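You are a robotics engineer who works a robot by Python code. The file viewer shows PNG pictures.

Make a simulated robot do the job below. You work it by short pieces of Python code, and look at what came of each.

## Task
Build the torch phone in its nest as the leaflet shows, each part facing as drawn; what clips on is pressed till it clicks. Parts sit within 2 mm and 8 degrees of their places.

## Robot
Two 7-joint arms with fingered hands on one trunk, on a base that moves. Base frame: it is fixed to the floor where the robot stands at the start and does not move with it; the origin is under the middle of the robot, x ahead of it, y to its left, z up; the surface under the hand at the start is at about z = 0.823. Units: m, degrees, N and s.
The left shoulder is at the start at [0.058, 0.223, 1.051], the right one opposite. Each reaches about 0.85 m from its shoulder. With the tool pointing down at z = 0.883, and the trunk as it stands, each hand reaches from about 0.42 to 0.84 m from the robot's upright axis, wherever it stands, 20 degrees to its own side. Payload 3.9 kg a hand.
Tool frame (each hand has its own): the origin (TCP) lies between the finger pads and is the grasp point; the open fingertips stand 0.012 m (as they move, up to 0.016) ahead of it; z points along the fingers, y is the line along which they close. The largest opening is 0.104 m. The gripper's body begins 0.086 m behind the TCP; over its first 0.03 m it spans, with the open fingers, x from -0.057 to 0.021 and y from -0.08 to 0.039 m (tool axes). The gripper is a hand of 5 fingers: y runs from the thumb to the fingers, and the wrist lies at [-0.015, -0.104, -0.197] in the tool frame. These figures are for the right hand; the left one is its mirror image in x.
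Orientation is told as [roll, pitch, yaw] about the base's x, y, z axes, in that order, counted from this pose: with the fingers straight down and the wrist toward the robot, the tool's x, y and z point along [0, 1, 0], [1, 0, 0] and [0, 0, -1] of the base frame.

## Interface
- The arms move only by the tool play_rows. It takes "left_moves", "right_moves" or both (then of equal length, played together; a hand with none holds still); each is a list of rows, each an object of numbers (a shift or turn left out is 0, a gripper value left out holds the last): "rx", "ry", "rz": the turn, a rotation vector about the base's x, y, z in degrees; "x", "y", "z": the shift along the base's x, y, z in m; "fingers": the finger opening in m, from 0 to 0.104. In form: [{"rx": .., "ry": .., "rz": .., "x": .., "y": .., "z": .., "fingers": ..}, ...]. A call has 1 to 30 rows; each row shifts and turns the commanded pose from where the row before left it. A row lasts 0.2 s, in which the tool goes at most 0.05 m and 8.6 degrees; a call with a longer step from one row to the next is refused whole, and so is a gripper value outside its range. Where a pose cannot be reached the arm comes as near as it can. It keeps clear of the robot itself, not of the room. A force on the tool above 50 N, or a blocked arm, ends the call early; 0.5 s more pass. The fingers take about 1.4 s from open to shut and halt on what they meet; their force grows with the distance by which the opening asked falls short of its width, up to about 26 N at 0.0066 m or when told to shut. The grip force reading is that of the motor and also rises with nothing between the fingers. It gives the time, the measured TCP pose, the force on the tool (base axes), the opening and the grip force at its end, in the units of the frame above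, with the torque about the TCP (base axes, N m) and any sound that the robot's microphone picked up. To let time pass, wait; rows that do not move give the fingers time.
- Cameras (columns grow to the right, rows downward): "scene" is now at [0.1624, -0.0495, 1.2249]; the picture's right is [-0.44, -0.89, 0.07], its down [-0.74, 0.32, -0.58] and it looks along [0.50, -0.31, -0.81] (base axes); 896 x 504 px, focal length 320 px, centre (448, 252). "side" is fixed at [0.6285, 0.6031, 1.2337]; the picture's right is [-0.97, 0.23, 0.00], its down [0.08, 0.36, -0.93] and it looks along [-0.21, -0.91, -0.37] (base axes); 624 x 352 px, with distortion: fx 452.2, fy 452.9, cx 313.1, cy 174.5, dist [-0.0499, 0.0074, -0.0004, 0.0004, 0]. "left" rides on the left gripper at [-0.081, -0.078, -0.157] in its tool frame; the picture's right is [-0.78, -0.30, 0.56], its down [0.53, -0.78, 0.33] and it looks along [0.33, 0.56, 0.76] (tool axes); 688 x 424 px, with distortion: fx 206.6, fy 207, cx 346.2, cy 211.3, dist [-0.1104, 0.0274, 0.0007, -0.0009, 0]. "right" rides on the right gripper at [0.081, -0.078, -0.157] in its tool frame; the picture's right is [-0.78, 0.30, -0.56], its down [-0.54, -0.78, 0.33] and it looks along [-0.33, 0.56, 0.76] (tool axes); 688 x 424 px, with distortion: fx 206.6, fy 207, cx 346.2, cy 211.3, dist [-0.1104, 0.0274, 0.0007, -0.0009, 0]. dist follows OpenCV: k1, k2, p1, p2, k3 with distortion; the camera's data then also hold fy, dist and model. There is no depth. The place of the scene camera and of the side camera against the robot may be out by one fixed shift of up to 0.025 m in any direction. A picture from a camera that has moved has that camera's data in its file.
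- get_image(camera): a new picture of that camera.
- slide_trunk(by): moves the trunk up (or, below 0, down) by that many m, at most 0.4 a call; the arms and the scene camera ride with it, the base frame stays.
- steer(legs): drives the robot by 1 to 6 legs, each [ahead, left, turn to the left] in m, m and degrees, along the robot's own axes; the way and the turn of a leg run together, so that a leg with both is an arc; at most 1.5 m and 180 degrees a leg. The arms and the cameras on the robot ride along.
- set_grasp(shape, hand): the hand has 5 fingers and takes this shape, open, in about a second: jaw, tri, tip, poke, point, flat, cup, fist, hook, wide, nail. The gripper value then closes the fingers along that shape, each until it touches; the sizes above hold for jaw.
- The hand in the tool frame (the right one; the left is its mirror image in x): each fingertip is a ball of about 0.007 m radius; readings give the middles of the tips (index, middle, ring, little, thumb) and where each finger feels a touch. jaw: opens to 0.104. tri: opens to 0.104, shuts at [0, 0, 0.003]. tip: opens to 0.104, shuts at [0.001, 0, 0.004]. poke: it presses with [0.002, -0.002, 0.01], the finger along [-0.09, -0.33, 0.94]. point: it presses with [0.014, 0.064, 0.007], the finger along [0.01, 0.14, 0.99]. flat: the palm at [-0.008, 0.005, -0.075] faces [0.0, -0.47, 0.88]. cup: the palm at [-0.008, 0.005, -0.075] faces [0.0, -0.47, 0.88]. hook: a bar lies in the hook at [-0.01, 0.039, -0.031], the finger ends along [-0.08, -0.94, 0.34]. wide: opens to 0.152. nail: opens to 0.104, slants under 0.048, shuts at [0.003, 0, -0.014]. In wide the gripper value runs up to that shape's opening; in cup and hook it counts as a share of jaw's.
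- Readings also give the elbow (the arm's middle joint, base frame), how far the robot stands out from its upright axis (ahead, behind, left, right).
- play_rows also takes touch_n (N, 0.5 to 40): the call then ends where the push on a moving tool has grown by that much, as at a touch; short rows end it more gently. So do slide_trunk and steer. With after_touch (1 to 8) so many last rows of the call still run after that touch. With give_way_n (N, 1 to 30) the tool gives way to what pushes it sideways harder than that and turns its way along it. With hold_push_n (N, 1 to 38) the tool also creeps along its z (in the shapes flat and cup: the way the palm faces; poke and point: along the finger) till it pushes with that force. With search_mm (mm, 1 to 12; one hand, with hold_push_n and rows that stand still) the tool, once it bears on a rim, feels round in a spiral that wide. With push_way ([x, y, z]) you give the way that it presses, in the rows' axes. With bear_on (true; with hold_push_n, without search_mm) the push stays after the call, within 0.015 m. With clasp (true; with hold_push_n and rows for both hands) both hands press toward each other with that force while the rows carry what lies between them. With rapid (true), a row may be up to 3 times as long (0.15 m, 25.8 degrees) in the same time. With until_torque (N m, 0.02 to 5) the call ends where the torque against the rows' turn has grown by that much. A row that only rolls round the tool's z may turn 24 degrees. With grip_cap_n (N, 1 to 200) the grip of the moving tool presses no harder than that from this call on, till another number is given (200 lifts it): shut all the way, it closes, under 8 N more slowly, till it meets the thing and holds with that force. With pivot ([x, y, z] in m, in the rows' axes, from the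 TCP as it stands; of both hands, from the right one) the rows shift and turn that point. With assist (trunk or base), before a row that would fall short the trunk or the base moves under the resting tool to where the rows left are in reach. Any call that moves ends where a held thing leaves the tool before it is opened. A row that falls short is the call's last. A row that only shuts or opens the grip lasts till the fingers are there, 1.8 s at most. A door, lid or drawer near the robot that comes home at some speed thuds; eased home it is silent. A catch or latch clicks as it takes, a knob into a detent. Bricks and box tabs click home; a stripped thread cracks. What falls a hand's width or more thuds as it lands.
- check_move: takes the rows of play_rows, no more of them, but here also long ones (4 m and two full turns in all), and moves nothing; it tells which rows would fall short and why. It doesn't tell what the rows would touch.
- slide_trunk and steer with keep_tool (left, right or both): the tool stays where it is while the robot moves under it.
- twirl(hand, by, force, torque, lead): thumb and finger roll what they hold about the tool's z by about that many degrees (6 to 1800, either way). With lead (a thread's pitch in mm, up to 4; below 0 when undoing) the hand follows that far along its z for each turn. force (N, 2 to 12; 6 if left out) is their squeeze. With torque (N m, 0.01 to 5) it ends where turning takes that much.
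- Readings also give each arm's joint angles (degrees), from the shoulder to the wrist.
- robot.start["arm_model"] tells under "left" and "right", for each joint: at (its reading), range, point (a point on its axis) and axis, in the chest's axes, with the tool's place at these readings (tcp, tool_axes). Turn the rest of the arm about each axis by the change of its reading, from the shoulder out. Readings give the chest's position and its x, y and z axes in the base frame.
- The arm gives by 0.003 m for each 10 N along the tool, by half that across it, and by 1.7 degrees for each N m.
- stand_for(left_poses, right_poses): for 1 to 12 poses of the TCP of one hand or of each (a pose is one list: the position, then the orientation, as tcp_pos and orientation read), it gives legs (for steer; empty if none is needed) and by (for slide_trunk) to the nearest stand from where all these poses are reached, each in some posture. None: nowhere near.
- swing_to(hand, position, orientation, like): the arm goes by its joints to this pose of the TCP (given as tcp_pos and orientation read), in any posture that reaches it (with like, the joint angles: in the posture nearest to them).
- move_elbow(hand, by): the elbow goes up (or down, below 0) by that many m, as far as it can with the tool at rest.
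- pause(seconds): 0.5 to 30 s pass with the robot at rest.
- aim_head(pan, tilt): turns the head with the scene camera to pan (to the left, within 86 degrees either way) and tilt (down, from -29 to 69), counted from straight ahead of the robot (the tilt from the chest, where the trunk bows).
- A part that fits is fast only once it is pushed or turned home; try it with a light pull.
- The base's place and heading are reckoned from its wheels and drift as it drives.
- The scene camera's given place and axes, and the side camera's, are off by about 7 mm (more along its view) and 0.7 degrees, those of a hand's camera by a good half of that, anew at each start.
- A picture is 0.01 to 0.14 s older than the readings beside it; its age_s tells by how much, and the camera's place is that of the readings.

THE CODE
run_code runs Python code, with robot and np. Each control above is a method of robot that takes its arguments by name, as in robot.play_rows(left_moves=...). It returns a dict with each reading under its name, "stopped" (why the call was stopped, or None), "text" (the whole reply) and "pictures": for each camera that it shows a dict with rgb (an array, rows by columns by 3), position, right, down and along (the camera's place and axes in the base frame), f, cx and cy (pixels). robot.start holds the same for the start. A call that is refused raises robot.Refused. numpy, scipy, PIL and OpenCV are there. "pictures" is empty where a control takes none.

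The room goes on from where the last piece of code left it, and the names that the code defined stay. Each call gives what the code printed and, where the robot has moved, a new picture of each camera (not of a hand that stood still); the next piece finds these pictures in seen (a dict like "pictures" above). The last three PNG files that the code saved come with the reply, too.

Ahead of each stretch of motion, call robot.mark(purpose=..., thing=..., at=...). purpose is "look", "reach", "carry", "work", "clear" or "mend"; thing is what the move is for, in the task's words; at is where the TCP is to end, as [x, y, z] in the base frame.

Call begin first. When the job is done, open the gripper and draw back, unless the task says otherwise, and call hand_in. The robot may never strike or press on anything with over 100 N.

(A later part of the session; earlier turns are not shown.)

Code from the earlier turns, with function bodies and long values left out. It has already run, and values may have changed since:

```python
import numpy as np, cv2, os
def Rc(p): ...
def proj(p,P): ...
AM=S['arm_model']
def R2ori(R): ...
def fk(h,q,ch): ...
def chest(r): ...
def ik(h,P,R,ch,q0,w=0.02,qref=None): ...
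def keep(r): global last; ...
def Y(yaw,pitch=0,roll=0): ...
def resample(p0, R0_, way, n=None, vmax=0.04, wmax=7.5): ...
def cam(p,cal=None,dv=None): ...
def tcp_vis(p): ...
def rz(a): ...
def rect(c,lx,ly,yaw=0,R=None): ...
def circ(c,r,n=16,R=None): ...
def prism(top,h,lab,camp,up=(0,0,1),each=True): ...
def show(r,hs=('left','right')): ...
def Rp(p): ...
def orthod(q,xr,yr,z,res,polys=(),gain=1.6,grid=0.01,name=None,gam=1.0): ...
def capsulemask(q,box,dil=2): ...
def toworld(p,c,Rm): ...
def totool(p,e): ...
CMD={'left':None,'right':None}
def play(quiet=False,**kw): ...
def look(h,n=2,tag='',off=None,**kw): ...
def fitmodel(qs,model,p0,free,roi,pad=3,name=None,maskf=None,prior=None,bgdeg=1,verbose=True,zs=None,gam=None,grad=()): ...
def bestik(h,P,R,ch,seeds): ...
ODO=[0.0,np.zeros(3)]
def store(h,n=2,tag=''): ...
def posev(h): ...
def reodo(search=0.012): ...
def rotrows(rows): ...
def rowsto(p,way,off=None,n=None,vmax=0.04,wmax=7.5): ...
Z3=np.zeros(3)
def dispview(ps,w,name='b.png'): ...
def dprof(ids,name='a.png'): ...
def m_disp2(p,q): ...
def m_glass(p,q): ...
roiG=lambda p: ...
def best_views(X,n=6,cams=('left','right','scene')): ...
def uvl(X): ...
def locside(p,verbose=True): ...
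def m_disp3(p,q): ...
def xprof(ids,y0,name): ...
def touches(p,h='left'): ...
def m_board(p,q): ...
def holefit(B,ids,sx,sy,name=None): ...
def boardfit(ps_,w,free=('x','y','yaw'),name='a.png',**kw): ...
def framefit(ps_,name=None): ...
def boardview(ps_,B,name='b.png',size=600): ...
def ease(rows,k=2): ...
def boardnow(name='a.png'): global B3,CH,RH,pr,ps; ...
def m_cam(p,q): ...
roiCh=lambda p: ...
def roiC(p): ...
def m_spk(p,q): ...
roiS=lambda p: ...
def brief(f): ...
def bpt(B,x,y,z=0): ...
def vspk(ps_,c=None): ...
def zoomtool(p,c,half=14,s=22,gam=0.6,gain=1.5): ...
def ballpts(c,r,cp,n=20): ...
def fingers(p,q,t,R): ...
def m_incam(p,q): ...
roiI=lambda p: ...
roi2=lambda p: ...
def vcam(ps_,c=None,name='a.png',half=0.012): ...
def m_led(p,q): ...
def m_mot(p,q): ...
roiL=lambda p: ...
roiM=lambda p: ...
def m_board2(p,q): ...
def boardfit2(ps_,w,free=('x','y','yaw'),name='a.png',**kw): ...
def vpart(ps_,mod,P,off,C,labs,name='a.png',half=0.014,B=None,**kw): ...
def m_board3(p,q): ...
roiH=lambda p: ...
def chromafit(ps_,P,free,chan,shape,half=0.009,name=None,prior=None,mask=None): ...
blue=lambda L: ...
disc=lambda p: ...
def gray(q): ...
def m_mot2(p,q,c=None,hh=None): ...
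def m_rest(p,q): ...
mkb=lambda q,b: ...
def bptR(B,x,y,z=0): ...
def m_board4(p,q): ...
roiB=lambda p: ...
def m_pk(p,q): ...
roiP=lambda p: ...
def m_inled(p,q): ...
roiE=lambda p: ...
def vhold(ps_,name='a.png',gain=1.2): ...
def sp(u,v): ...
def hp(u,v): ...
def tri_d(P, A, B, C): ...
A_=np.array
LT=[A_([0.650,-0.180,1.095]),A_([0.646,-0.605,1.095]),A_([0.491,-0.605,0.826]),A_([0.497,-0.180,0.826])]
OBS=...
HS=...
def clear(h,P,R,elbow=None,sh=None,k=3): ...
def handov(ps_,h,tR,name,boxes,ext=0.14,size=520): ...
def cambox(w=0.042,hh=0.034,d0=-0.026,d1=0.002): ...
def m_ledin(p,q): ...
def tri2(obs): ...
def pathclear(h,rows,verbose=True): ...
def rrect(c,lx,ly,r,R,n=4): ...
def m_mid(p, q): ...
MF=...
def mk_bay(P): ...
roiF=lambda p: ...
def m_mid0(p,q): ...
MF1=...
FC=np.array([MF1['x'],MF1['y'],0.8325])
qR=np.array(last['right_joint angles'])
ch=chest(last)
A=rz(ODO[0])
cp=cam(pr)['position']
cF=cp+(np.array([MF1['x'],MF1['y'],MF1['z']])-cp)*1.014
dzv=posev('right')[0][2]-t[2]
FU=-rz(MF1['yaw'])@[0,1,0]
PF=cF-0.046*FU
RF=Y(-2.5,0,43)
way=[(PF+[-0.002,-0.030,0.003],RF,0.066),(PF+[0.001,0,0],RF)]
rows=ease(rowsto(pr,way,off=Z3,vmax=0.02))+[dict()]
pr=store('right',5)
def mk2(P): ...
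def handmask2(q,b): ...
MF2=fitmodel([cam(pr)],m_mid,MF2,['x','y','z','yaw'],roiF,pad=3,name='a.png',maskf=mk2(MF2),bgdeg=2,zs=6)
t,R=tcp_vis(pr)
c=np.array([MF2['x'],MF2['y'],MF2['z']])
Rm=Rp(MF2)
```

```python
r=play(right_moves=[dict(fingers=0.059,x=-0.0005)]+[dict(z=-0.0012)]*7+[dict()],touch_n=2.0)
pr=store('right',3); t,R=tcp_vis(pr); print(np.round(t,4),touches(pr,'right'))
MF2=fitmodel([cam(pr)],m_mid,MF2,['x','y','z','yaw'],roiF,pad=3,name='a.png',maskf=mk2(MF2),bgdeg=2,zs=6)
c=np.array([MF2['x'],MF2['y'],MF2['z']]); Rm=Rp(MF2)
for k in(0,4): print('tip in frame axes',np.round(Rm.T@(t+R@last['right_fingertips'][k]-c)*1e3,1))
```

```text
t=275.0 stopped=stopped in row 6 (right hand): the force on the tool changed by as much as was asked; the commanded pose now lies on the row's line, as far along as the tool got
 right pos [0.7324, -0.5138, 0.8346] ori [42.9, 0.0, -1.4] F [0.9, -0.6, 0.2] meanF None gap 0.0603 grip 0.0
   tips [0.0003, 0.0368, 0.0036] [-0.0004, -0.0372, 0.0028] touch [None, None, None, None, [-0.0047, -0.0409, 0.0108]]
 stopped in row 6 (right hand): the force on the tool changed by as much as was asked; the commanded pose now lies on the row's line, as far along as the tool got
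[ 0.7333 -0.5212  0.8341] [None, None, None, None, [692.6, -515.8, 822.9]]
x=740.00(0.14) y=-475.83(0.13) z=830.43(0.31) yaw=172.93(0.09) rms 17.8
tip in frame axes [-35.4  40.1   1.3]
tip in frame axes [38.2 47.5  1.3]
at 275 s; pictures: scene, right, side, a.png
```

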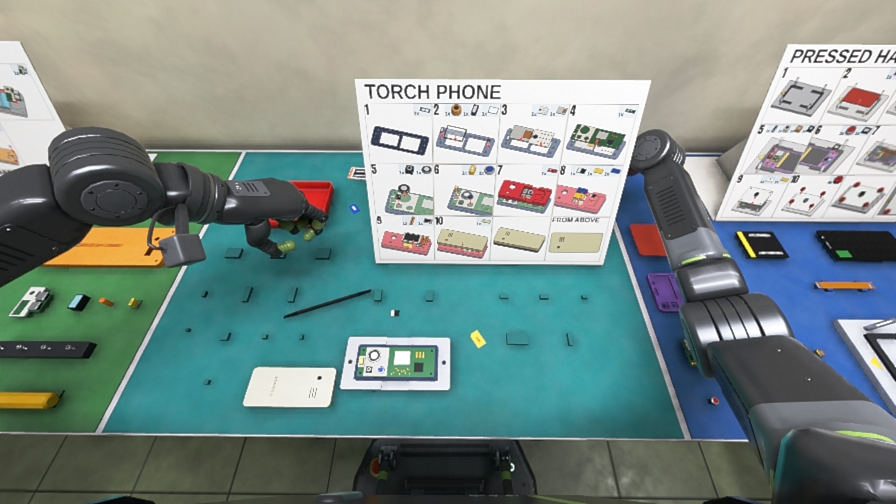

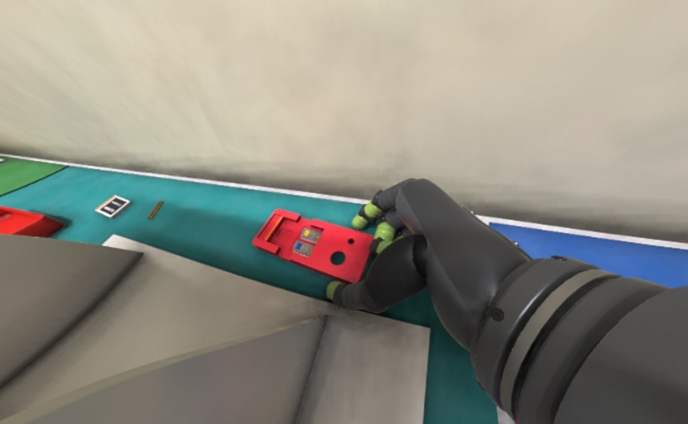

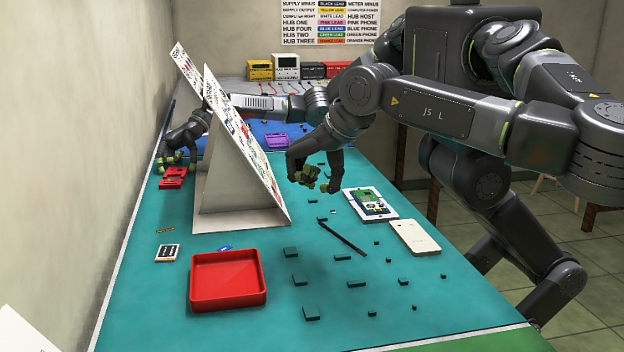

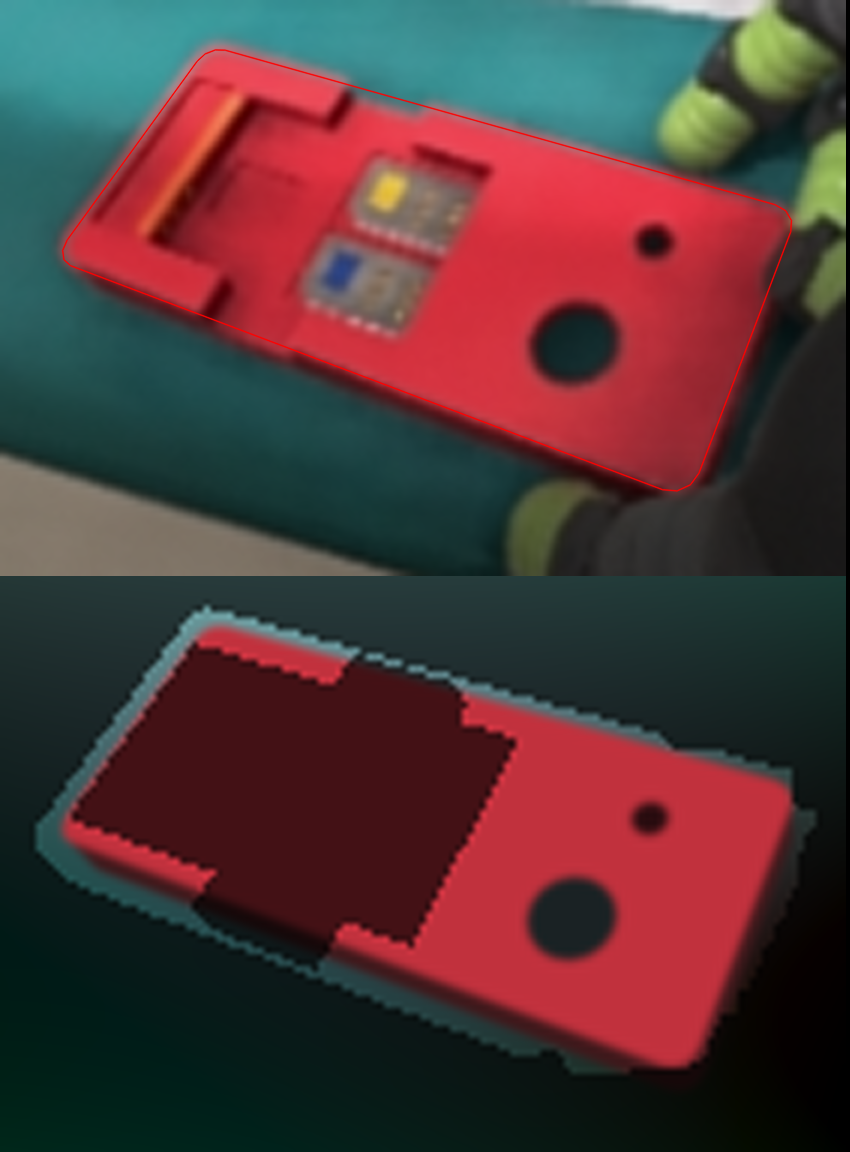

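```python
r=play(right_moves=[dict(fingers=0.0,z=0.0003)],grip_cap_n=14)
robot.mark(purpose='carry',thing='mid frame',at=[0.285,-0.50,0.836])
r=play(right_moves=[dict(z=0.003),dict(z=0.004,y=-0.003),dict()])
pr=store('right',4); t,R=tcp_vis(pr); print(np.round(t,4),touches(pr,'right'))
MF2=dict(MF1,h=0.011,x=0.737,y=-0.482,z=0.841)
MF2=fitmodel([cam(pr)],m_mid,MF2,['x','y','z','yaw','tiltx','tilty'],roiF,pad=3,name='a.png',maskf=mk2(MF2),bgdeg=2,zs=6)
c=np.array([MF2['x'],MF2['y'],MF2['z']]); Rm=Rp(MF2)
for k in(0,4): print('tip in frame axes',np.round(Rm.T@(t+R@last['right_fingertips'][k]-c)*1e3,1))
```

```text
t=276.0 stopped=None
 right pos [0.7321, -0.5135, 0.8346] ori [42.9, 0.0, -1.4] F [0.0, 0.2, 1.5] meanF None gap 0.0473 grip 14.0
   tips [-0.0002, 0.0297, 0.0035] [0.0012, -0.0326, 0.003] touch [[0.0013, 0.0254, 0.0038], None, None, None, [-0.0005, -0.0283, 0.0045]]
t=277.1 stopped=None
 right pos [0.7331, -0.5173, 0.8426] ori [42.9, 0.0, -1.4] F [0.2, -0.9, 0.0] meanF None gap 0.0449 grip 14.0
   tips [-0.0001, 0.0287, 0.0042] [0.0001, -0.0315, 0.0025] touch [[0.0002, 0.0255, 0.004], None, None, None, [-0.0005, -0.0256, 0.0028]]
[ 0.7317 -0.5248  0.8427] [[757.3, -522.9, 840.0], None, None, None, [706.1, -522.3, 840.3]]
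x=736.72(0.29) y=-481.12(0.23) z=839.50(0.66) yaw=174.11(0.18) tiltx=0.90(0.37) tilty=2.17(0.58) rms 19.0
tip in frame axes [-27.9  39.3  -1.6]
tip in frame axes [32.  44.3  2. ]
at 277 s; pictures: scene, right, side, a.png
```

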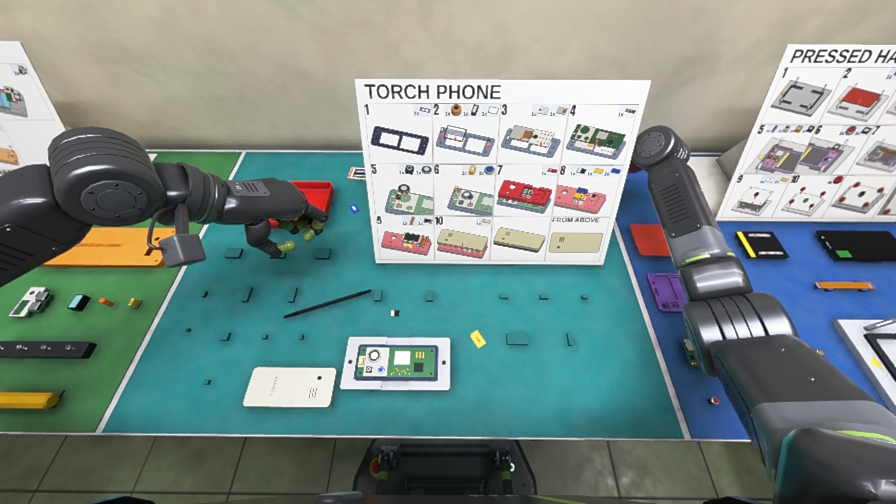

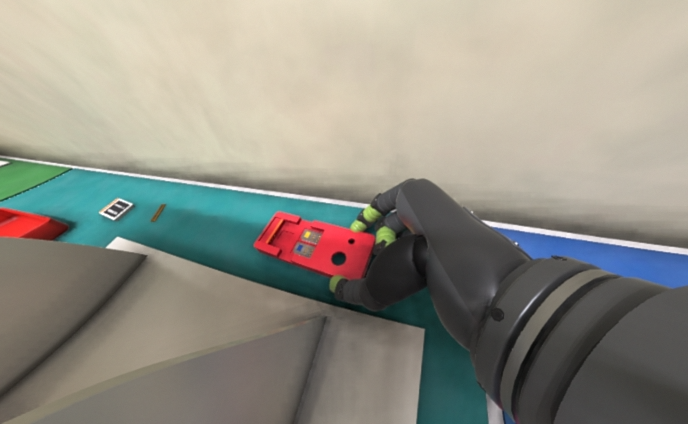

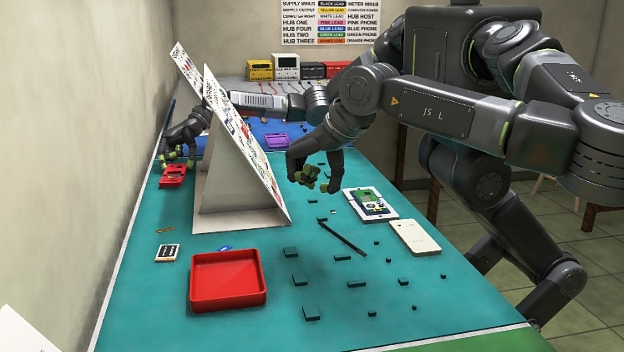

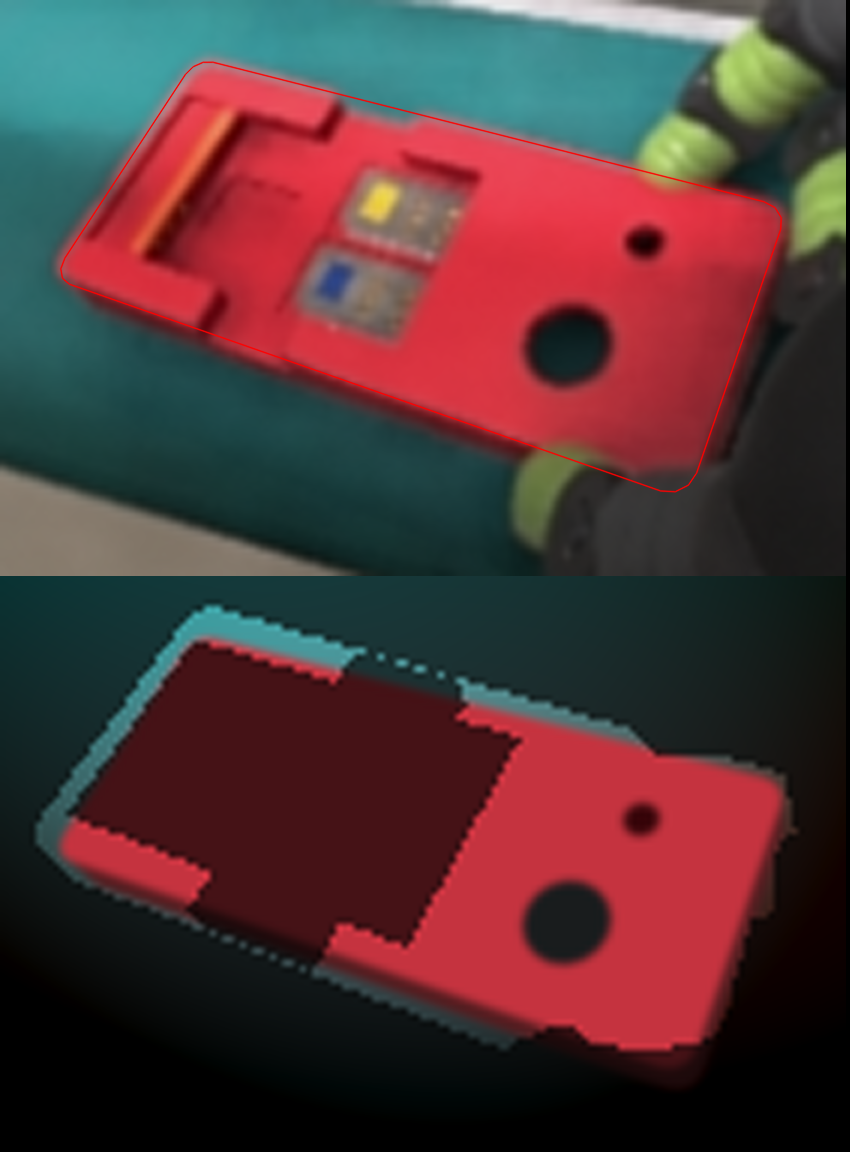

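```python
cM,RM=totool(pr,MF2); print(cM)
HS0=list(HS)
HS+= [('mf%d'%i,list(cM+RM@np.array([a*0.021,b*0.056,-0.005])),0.008) for i,(a,b) in enumerate([(1,-1),(-1,-1),(1,0),(-1,0)])]
OBS['nb']=[(A_([0.598,-0.857,0.826]),A_([0.778,-0.857,1.085]),A_([0.598,-1.3,0.826])),(A_([0.778,-1.3,1.085]),A_([0.778,-0.857,1.085]),A_([0.598,-1.3,0.826]))]
def Yr(yaw): return rz(yaw)@R
way=[([0.730,-0.60,0.846],Yr(0)),([0.718,-0.665,0.853],Yr(-8)),([0.675,-0.722,0.862],Yr(-28)),([0.58,-0.735,0.868],Yr(-30)),([0.47,-0.725,0.868],Yr(-22)),([0.425,-0.665,0.868],Yr(-5))]
rows=ease(rowsto(pr,way,off=Z3,vmax=0.033))
c=pathclear('right',rows); print(robot.check_move(right_moves=rows)['text'])
```

```text
[0.02985715 0.00343561 0.03227539]
0 [ 0.733 -0.536  0.843] [ 44  28 -18  62  71 -57   9] 0 [ 0.32 -0.67  0.95] [(1, 'table', 'mf0'), (11, 'leaflet', 'cam')]
1 [ 0.733 -0.557  0.844] [ 45  29 -17  59  73 -58   6] 0 [ 0.32 -0.68  0.96] [(2, 'table', 'mf0'), (10, 'leaflet', 'cam')]
2 [ 0.732 -0.589  0.845] [ 46  31 -15  55  76 -60   1] 0 [ 0.32 -0.68  0.96] [(4, 'table', 'mf0'), (17, 'wall', 'PIP')]
3 [ 0.728 -0.62   0.848] [ 46  33 -14  55  77 -60   1] 0 [ 0.32 -0.7   0.97] [(6, 'table', 'mf0'), (22, 'wall', 'PIP')]
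4 [ 0.723 -0.651  0.851] [ 44  36 -12  57  77 -59   3] 0 [ 0.3  -0.71  0.97] [(10, 'table', 'mf0'), (29, 'wall', 'PIP')]
5 [ 0.711 -0.677  0.855] [ 39  39 -10  63  74 -57  10] 0 [ 0.28 -0.73  0.96] [(13, 'table', 'mf0'), (41, 'wall', 'mf1')]
6 [ 0.696 -0.697  0.858] [ 32  42  -7  71  70 -53  21] 0 [ 0.25 -0.74  0.95] [(16, 'table', 'mf0'), (46, 'wall', 'mf1')]
7 [ 0.68  -0.718  0.861] [ 25  44  -3  78  63 -51  32] 0 [ 0.23 -0.75  0.95] [(20, 'table', 'mf0'), (32, 'nb', 'knuckles')]
8 [ 0.651 -0.726  0.863] [ 18  46   1  86  62 -51  37] 0 [ 0.19 -0.76  0.94] [(22, 'table', 'mf0'), (24, 'nb', 'knuckles')]
9 [ 0.62  -0.73   0.865] [ 10  48   7  92  63 -51  39] 0 [ 0.16 -0.77  0.94] [(24, 'table', 'mf0'), (31, 'nb', 'knuckles')]
10 [ 0.588 -0.734  0.867] [  1  49  13  98  63 -51  41] 0 [ 0.13 -0.77  0.94] [(26, 'table', 'mf0'), (48, 'nb', 'knuckles')]
11 [ 0.556 -0.733  0.868] [ -7  48  20 102  67 -51  38] 0 [ 0.1  -0.77  0.94] [(26, 'table', 'mf0'), (69, 'nb', 'knuckles')]
12 [ 0.525 -0.73   0.868] [-14  47  26 106  71 -52  33] 0 [ 0.07 -0.77  0.94] [(26, 'table', 'mf0'), (45, 'leaflet', 'mf0')]
13 [ 0.493 -0.727  0.868] [-20  45  32 110  75 -54  29] 0 [ 0.05 -0.76  0.94] [(20, 'leaflet', 'mf0'), (26, 'table', 'mf0')]
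14 [ 0.465 -0.716  0.868] [-24  43  36 112  80 -56  23] 0 [ 0.03 -0.76  0.94] [(13, 'leaflet', 'mf0'), (26, 'table', 'mf0')]
15 [ 0.446 -0.691  0.868] [-26  43  36 114  85 -59  17] 0 [ 0.02 -0.75  0.95] [(3, 'leaflet', 'mf1'), (26, 'table', 'mf0')]
16 [ 0.434 -0.674  0.868] [-27  43  36 115  87 -61  13] 0 [ 0.01 -0.75  0.95] [(20, 'leaflet', 'mf1'), (26, 'table', 'mf0')]
17 [ 0.427 -0.665  0.868] [-27  43  36 116  89 -62  11] 0 [ 0.01 -0.75  0.95] [(26, 'table', 'mf0'), (30, 'leaflet', 'mf1')]
every row is in reach
right fingertips at the last pose, as now bent (base frame): [[0.457, -0.661, 0.865], [0.42, -0.706, 0.903], [0.415, -0.722, 0.897], [0.413, -0.733, 0.894], [0.397, -0.655, 0.865]]
at 277 s; pictures: scene, side
```

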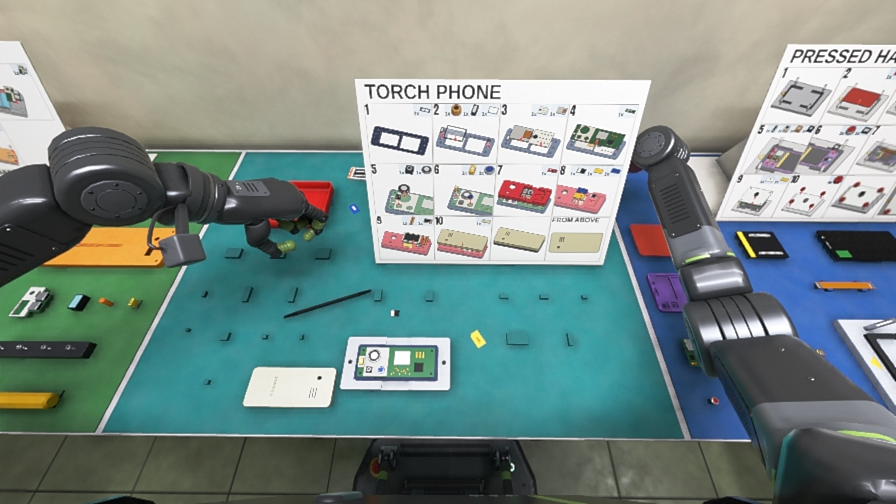

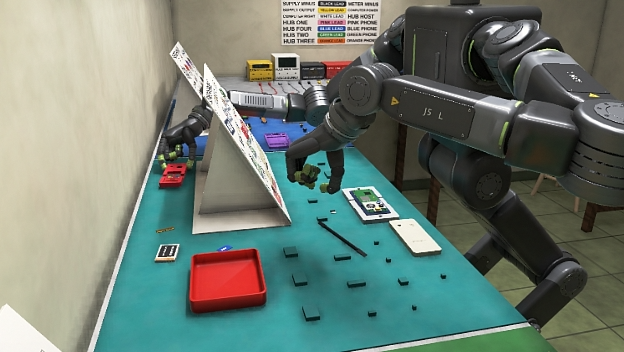

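```python
way=[([0.731,-0.60,0.847],Yr(0)),([0.718,-0.665,0.855],Yr(-8)),([0.675,-0.722,0.863],Yr(-28)),([0.58,-0.736,0.868],Yr(-30)),([0.49,-0.742,0.868],Yr(-20)),([0.43,-0.73,0.868],Yr(-8))]
rows=ease(rowsto(pr,way,off=Z3,vmax=0.033))
c=pathclear('right',rows,verbose=False); print(c)
r=play(right_moves=rows)
if not r['stopped']:
    r=keep(robot.steer(legs=[[-0.12,0.087,0]])); show(r,['right']); print(r['robot x, y, heading'],r['right_elbow'],r['right_joint angles'])
    CMD['left']=CMD['right']=None
    psn=reodo(); pr=look('right',4,off=Z3)
    MF3=dict(MF2); MF3.update(toworld(pr,cM,RM))
    MF3=fitmodel([cam(pr),cam(psn)],m_mid,MF3,['x','y','z','yaw','tiltx','tilty'],roiF,pad=3,name='a.png',maskf=mk2(MF3),bgdeg=2,zs=6)
HS[:]=HS0
```

```text
[2, 3, 5, 8, 11, 15, 18, 21, 22, 24, 26, 26, 26, 26, 26, 26, 26]
t=281.8 stopped=None
 right pos [0.4342, -0.7246, 0.8676] ori [42.8, -0.1, -9.6] F [-0.6, -0.9, 0.3] meanF None gap 0.0445 grip 13.8
   tips [-0.0001, 0.0287, 0.0042] [0.0001, -0.0315, 0.0025] touch [[0.0, 0.0251, 0.0038], None, None, None, [-0.0006, -0.0254, 0.003]]
t=283.9 stopped=None
 right pos [0.3157, -0.6403, 0.8659] ori [42.8, -0.1, -9.4] F [0.4, -1.2, -0.2] meanF None gap 0.0445 grip 14.2
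   tips [-0.0001, 0.0287, 0.0042] [0.0001, -0.0315, 0.0025] touch [[0.0005, 0.0252, 0.0041], None, None, None, [0.0005, -0.0261, 0.0035]]
[-0.0331, -0.2165, 0.9] [-0.1038, -0.6955, 0.9712] [-29.9, 47.6, 39.7, 106.6, 96.4, -60.0, 5.1]
view 264 scene n 34 med 0.08 max 0.64 edges 0 0.00 [-0.07 -0.04 -0.85] [ 2.8  1.7 -0.4] ['screwL', 'screwR', 'covhole', 'simY', 'sd', 'spudL', 'spudR']
view 264 scene n 34 med 0.08 max 0.63 edges 80 0.13 [-0.07 -0.05 -0.85] [ 2.8  1.8 -0.4] ['screwL', 'screwR', 'covhole', 'simY', 'sd', 'spudL', 'spudR']
odo yaw -0.85 shift at cam [3.2 1.1 0. ]
view 265 right n 25 med 0.15 max 0.43 edges 80 0.12 [ 0.1  -0.08 -0.74] [-2.2 -2.2  0.1] ['screwR', 'simY']
  tcp [ 0.3136 -0.6425  0.8678] [42.88, -0.3, -10.24] point [ 0.31359 -0.64245  0.86776] vis-cmd [0. 0. 0.]
x=323.72(0.10) y=-600.86(0.07) z=865.69(0.18) yaw=165.71(0.12) tiltx=2.82(0.20) tilty=1.01(0.29) rms 19.4
at 284 s; pictures: scene, right, left, side, a.png
```

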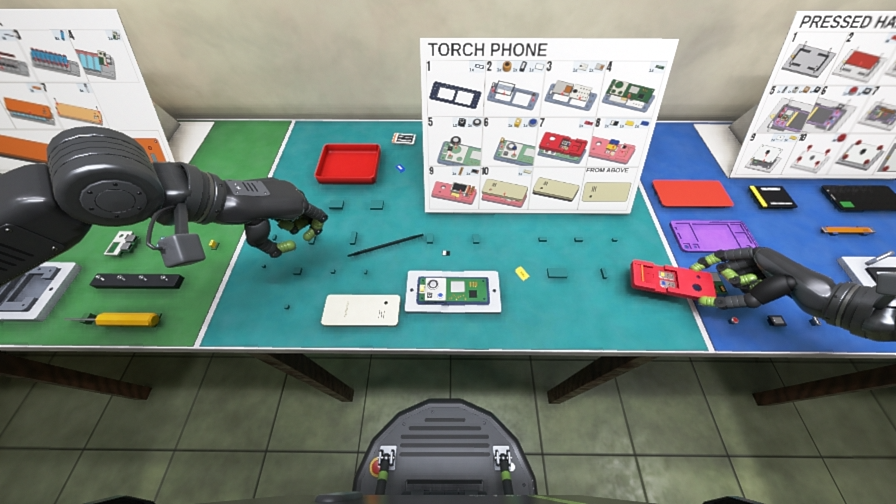

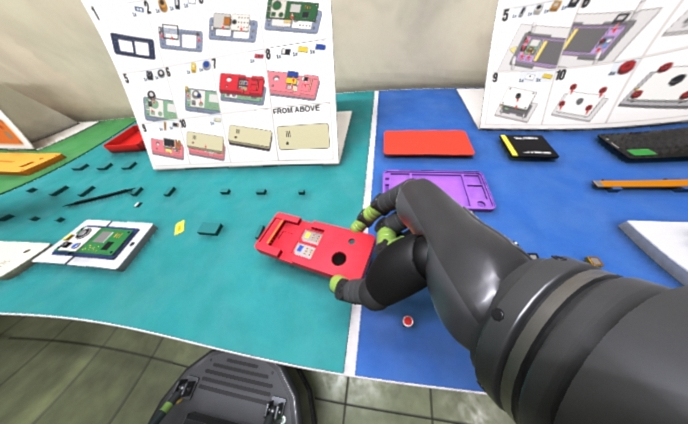

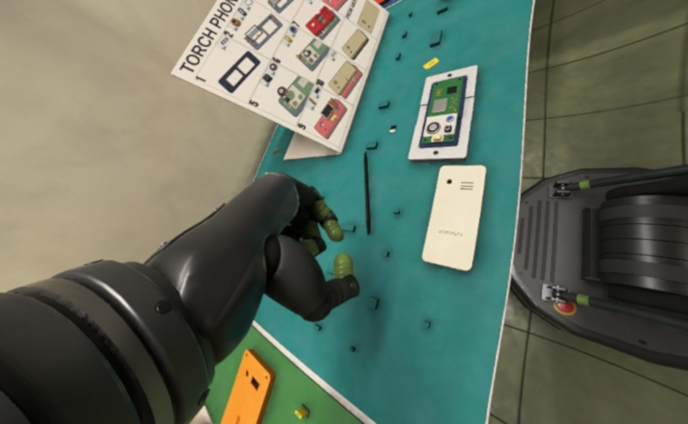

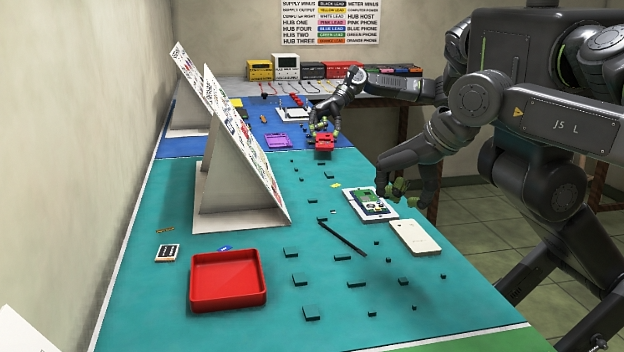

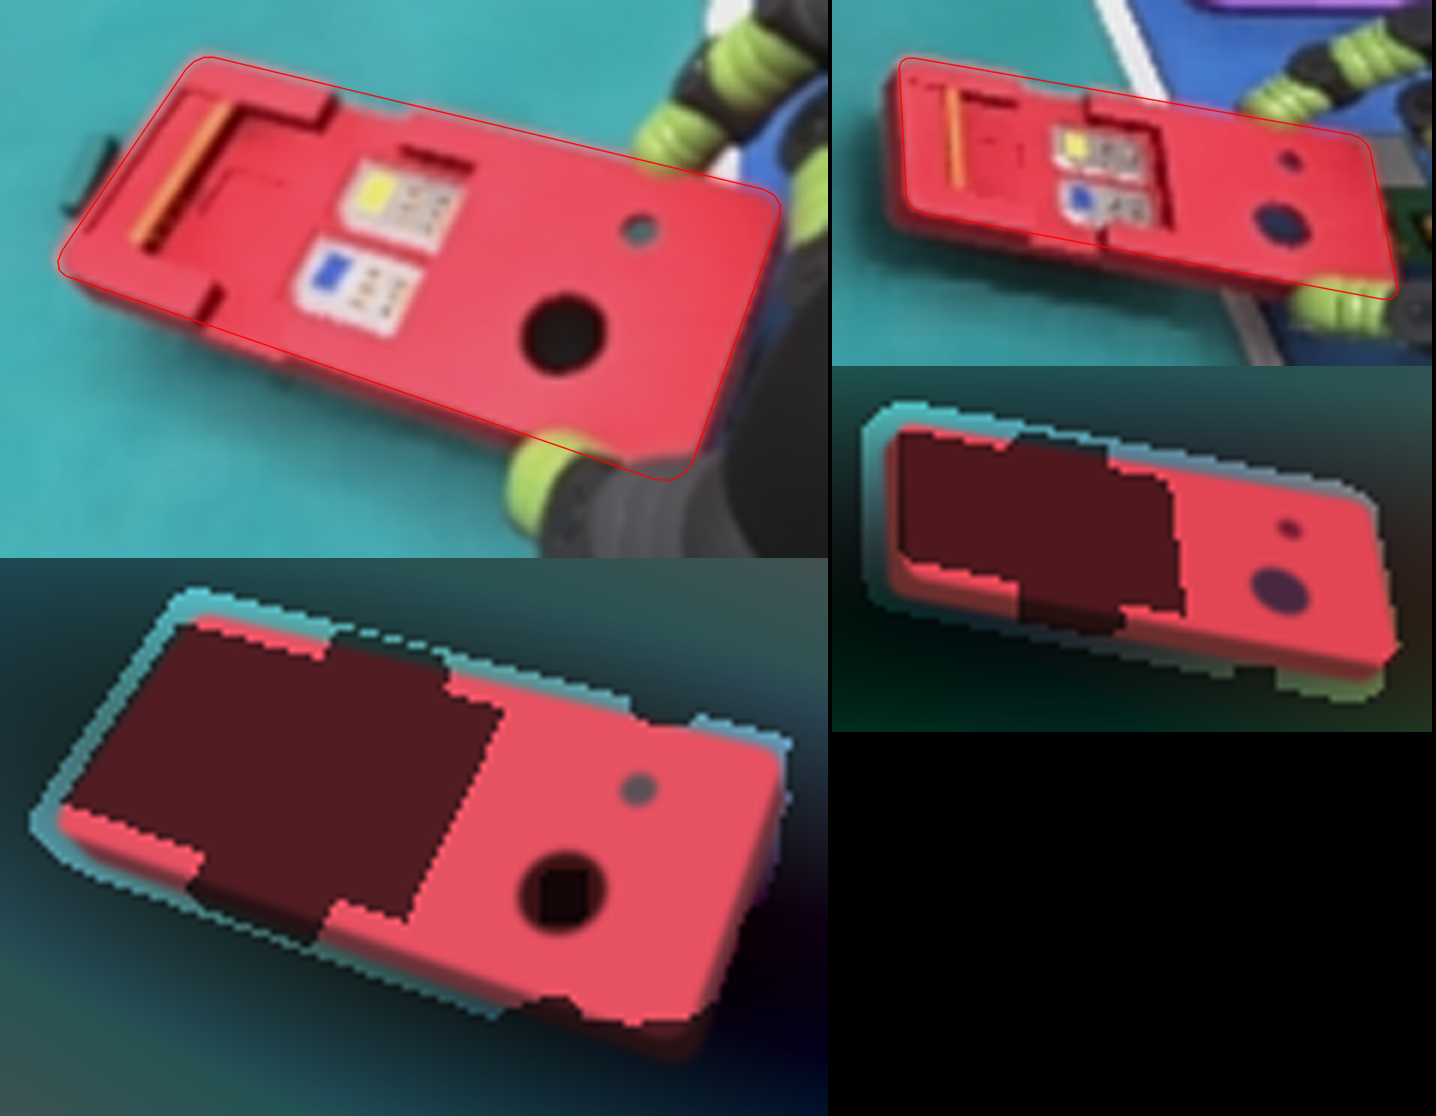

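```python
cM,RM=totool(pr,MF3); A=rz(ODO[0]); ch=chest(last)
Rw=rz(-0.4)@RM.T; Pw=np.array([0.3172,-0.2349,0.847])-Rw@cM; print(np.round(Pw,3),np.round(R2ori(Rw),1))
lo,hi=np.array(AM['right']['range']).T
rng=np.random.default_rng(0); seeds=[lo+(hi-lo)*rng.random(7) for _ in range(25)]
q,ep,er=bestik('right',A.T@(Pw-ODO[1]),A.T@Rw,ch,seeds); print(np.round(q),ep,er,np.round(fk('right',q,ch)[2][3],2))
print(robot.stand_for(right_poses=[list(A.T@(Pw-ODO[1]))+list(R2ori(A.T@Rw))]).get('text'))
for yaw in(0,60,120,180):
    P=np.array([0.29,-0.47,0.835]) if yaw==0 else np.array([0.3172,-0.226,0.847])
    q,ep,er=ik('right',A.T@(P-ODO[1]),A.T@Y(yaw),ch,[5,71,-4,139,70,-66,50-yaw]); print(yaw,np.round(q),round(ep,1),np.round(fk('right',q,ch)[2][3],2))
```

```text
[ 0.317 -0.192  0.847] [  45.8    0.5 -176.3]
[  86.  -22. -120.   49.  124. -114.  -98.] 6.513307071442646 3.2310055810385543 [ 0.29 -0.3   1.11]
legs: [[0.075, 0.075, 0.0]]
by: 0.0
0 [ -2.  60. -18. 143.  25. -78.  53.] 3.6 [ 0.   -0.72  0.99]
60 [ 30.  22. -43. 125.  41. -87.   2.] 0.0 [ 0.15 -0.55  0.89]
120 [  41.   17.  -43.  103.   76. -100.  -56.] 0.0 [ 0.2  -0.52  0.92]
180 [  62.   10.  -67.   84.   94. -114. -104.] 0.0 [ 0.28 -0.47  1.  ]
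at 284 s; pictures: scene, side
```

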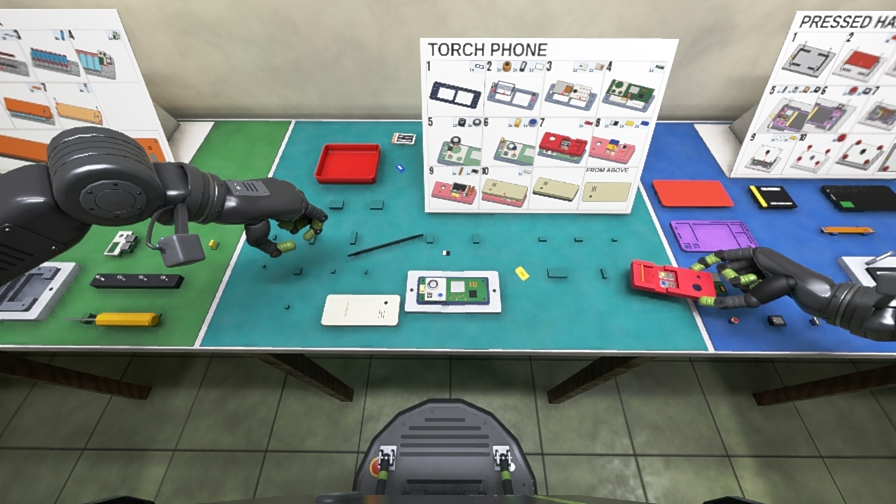

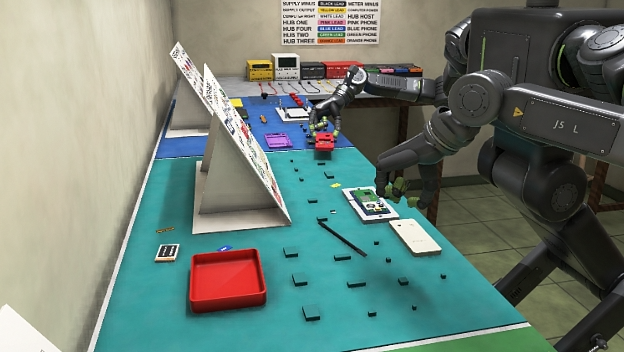

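```python
robot.mark(purpose='carry',thing='mid frame',at=[0.301,-0.559,0.835])
Rs=rz(203)@RM.T; cs_=np.array([0.283,-0.52,0.8347])
way=[(cs_+[0.008,-0.012,0.022],rz(198)@RM.T),(cs_+[0,0,0.004],Rs)]
rows=rowsto(pr,way,off=cM,vmax=0.03)
r=play(right_moves=rows,quiet=True)
r=play(right_moves=[dict(z=-0.002)]*4+[dict()],touch_n=2.5)
pr=look('right',2,off=cM); print(touches(pr,'right'))
```

```text
t=286.9 stopped=stopped in row 4 (right hand): the force on the tool changed by as much as was asked; the commanded pose now lies on the row's line, as far along as the tool got
 right pos [0.3019, -0.5567, 0.8358] ori [45.6, 0.7, 27.6] F [-0.2, 0.7, 0.0] meanF None gap 0.0439 grip 13.7
   tips [-0.0001, 0.0287, 0.0042] [0.0001, -0.0315, 0.0025] touch [[0.0001, 0.0251, 0.004], None, None, None, [0.0005, -0.0254, 0.0035]]
 stopped in row 4 (right hand): the force on the tool changed by as much as was asked; the commanded pose now lies on the row's line, as far along as the tool got
view 266 right n 18 med 0.14 max 1.14 edges 80 0.10 [-0.02 -0.09 -0.73] [-2.2 -1.2  1.5] ['simY']
  tcp [ 0.3008 -0.5605  0.8358] [45.57, 0.62, 27.02] point [ 0.28365 -0.52119  0.83569] vis-cmd [0. 0. 0.]
[[321.8, -546.5, 832.8], None, None, None, [276.9, -569.5, 834.0]]
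at 287 s; pictures: scene, right, side
```

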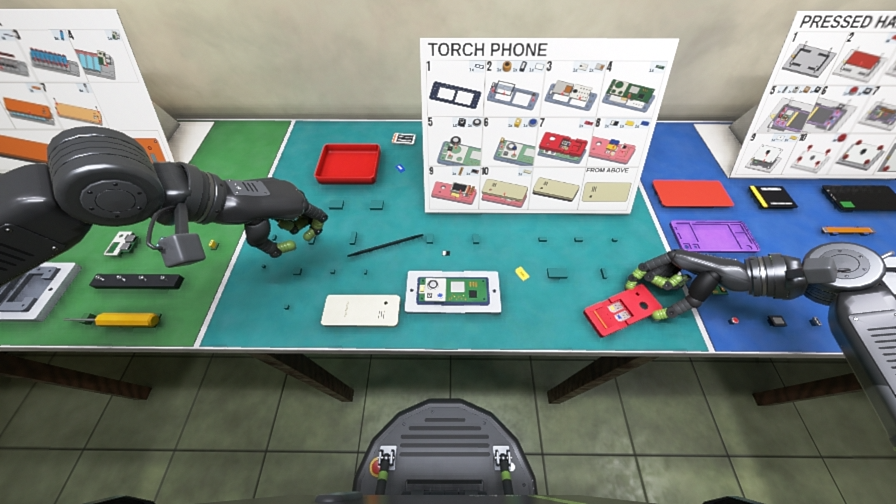

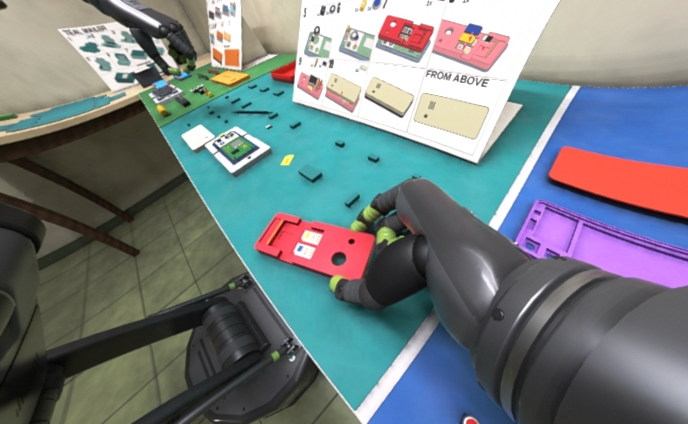

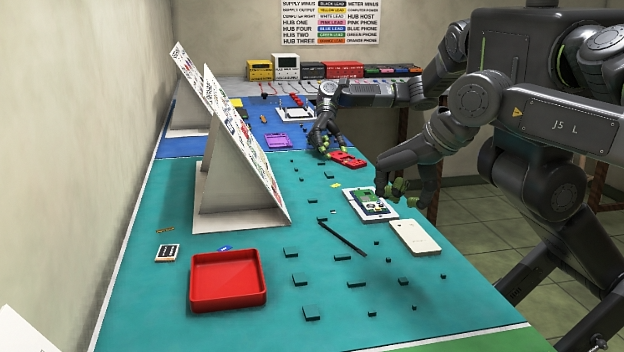

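```python
robot.mark(purpose='reach',thing='mid frame',at=[0.288,-0.531,0.836])
t,R=tcp_vis(pr); FW=toworld(pr,cM,RM); print(FW)
cW=np.array([FW['x'],FW['y'],0.8347]); Rf=rz(FW['yaw']); G=cW+Rf@[0,0.012,0]
rows=[dict(fingers=0.068,z=0.0005),dict(z=0.005)]
rows+=rotrows(resample(t+[0,0,0.0055],R,[(G+[0,0,0.022],Y(FW['yaw']-180))]))
r=play(right_moves=rows,quiet=True)
r=keep(robot.set_grasp(shape='tri',hand='right')); print(r['right_fingertips'],r['right_finger_gap'],r['right_joint angles'],r['right_elbow'])
CMD['right']=None
pr=look('right',4,off=Z3); psn=look('scene',4)
MF4=dict(MF3,x=FW['x'],y=FW['y'],z=0.8347,yaw=FW['yaw'],tiltx=0,tilty=0)
MF4=fitmodel([cam(pr),cam(psn)],m_mid0,MF4,['x','y','z','yaw','lx','ly'],roiF,pad=3,name='a.png',maskf=mk2(MF4),bgdeg=2,zs=6)
```

```text
{'x': np.float64(0.28365292373744727), 'y': np.float64(-0.5211879291576003), 'z': np.float64(0.8356914314477225), 'tiltx': np.float64(0.20334664349274853), 'tilty': np.float64(-0.10462148209548536), 'yaw': np.float64(-157.06226368567692)}
[[0.0082, 0.0574, 0.0033], [-0.0089, 0.0567, 0.0039], [-0.0254, -0.0072, -0.0563], [-0.036, -0.0078, -0.0622], [-0.0001, -0.0593, 0.0023]] 0.0966 [-25.6, 58.5, 20.1, 136.8, 57.2, -65.2, 8.3] [-0.0646, -0.7209, 1.0011]
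view 267 right n 18 med 0.13 max 0.28 edges 44 0.08 [ 0.11 -0.11 -0.62] [ 0.4 -1.   0.8] ['screwR', 'simY', 'sd']
  tcp [ 0.2881 -0.5319  0.8569] [0.02, 0.03, 22.98] point [ 0.28809 -0.53188  0.85688] vis-cmd [0. 0. 0.]
view 268 scene n 33 med 0.08 max 0.61 edges 80 0.11 [-0.05 -0.03 -0.86] [ 3.3  1.4 -0.5] ['screwL', 'screwR', 'covhole', 'simY', 'sd', 'spudL', 'spudR']
x=281.71(0.30) y=-516.98(0.27) z=834.59(0.57) yaw=-156.74(0.14) lx=51.17(0.28) ly=115.70(0.63) rms 28.0
at 291 s; pictures: scene, right, side, a.png
```

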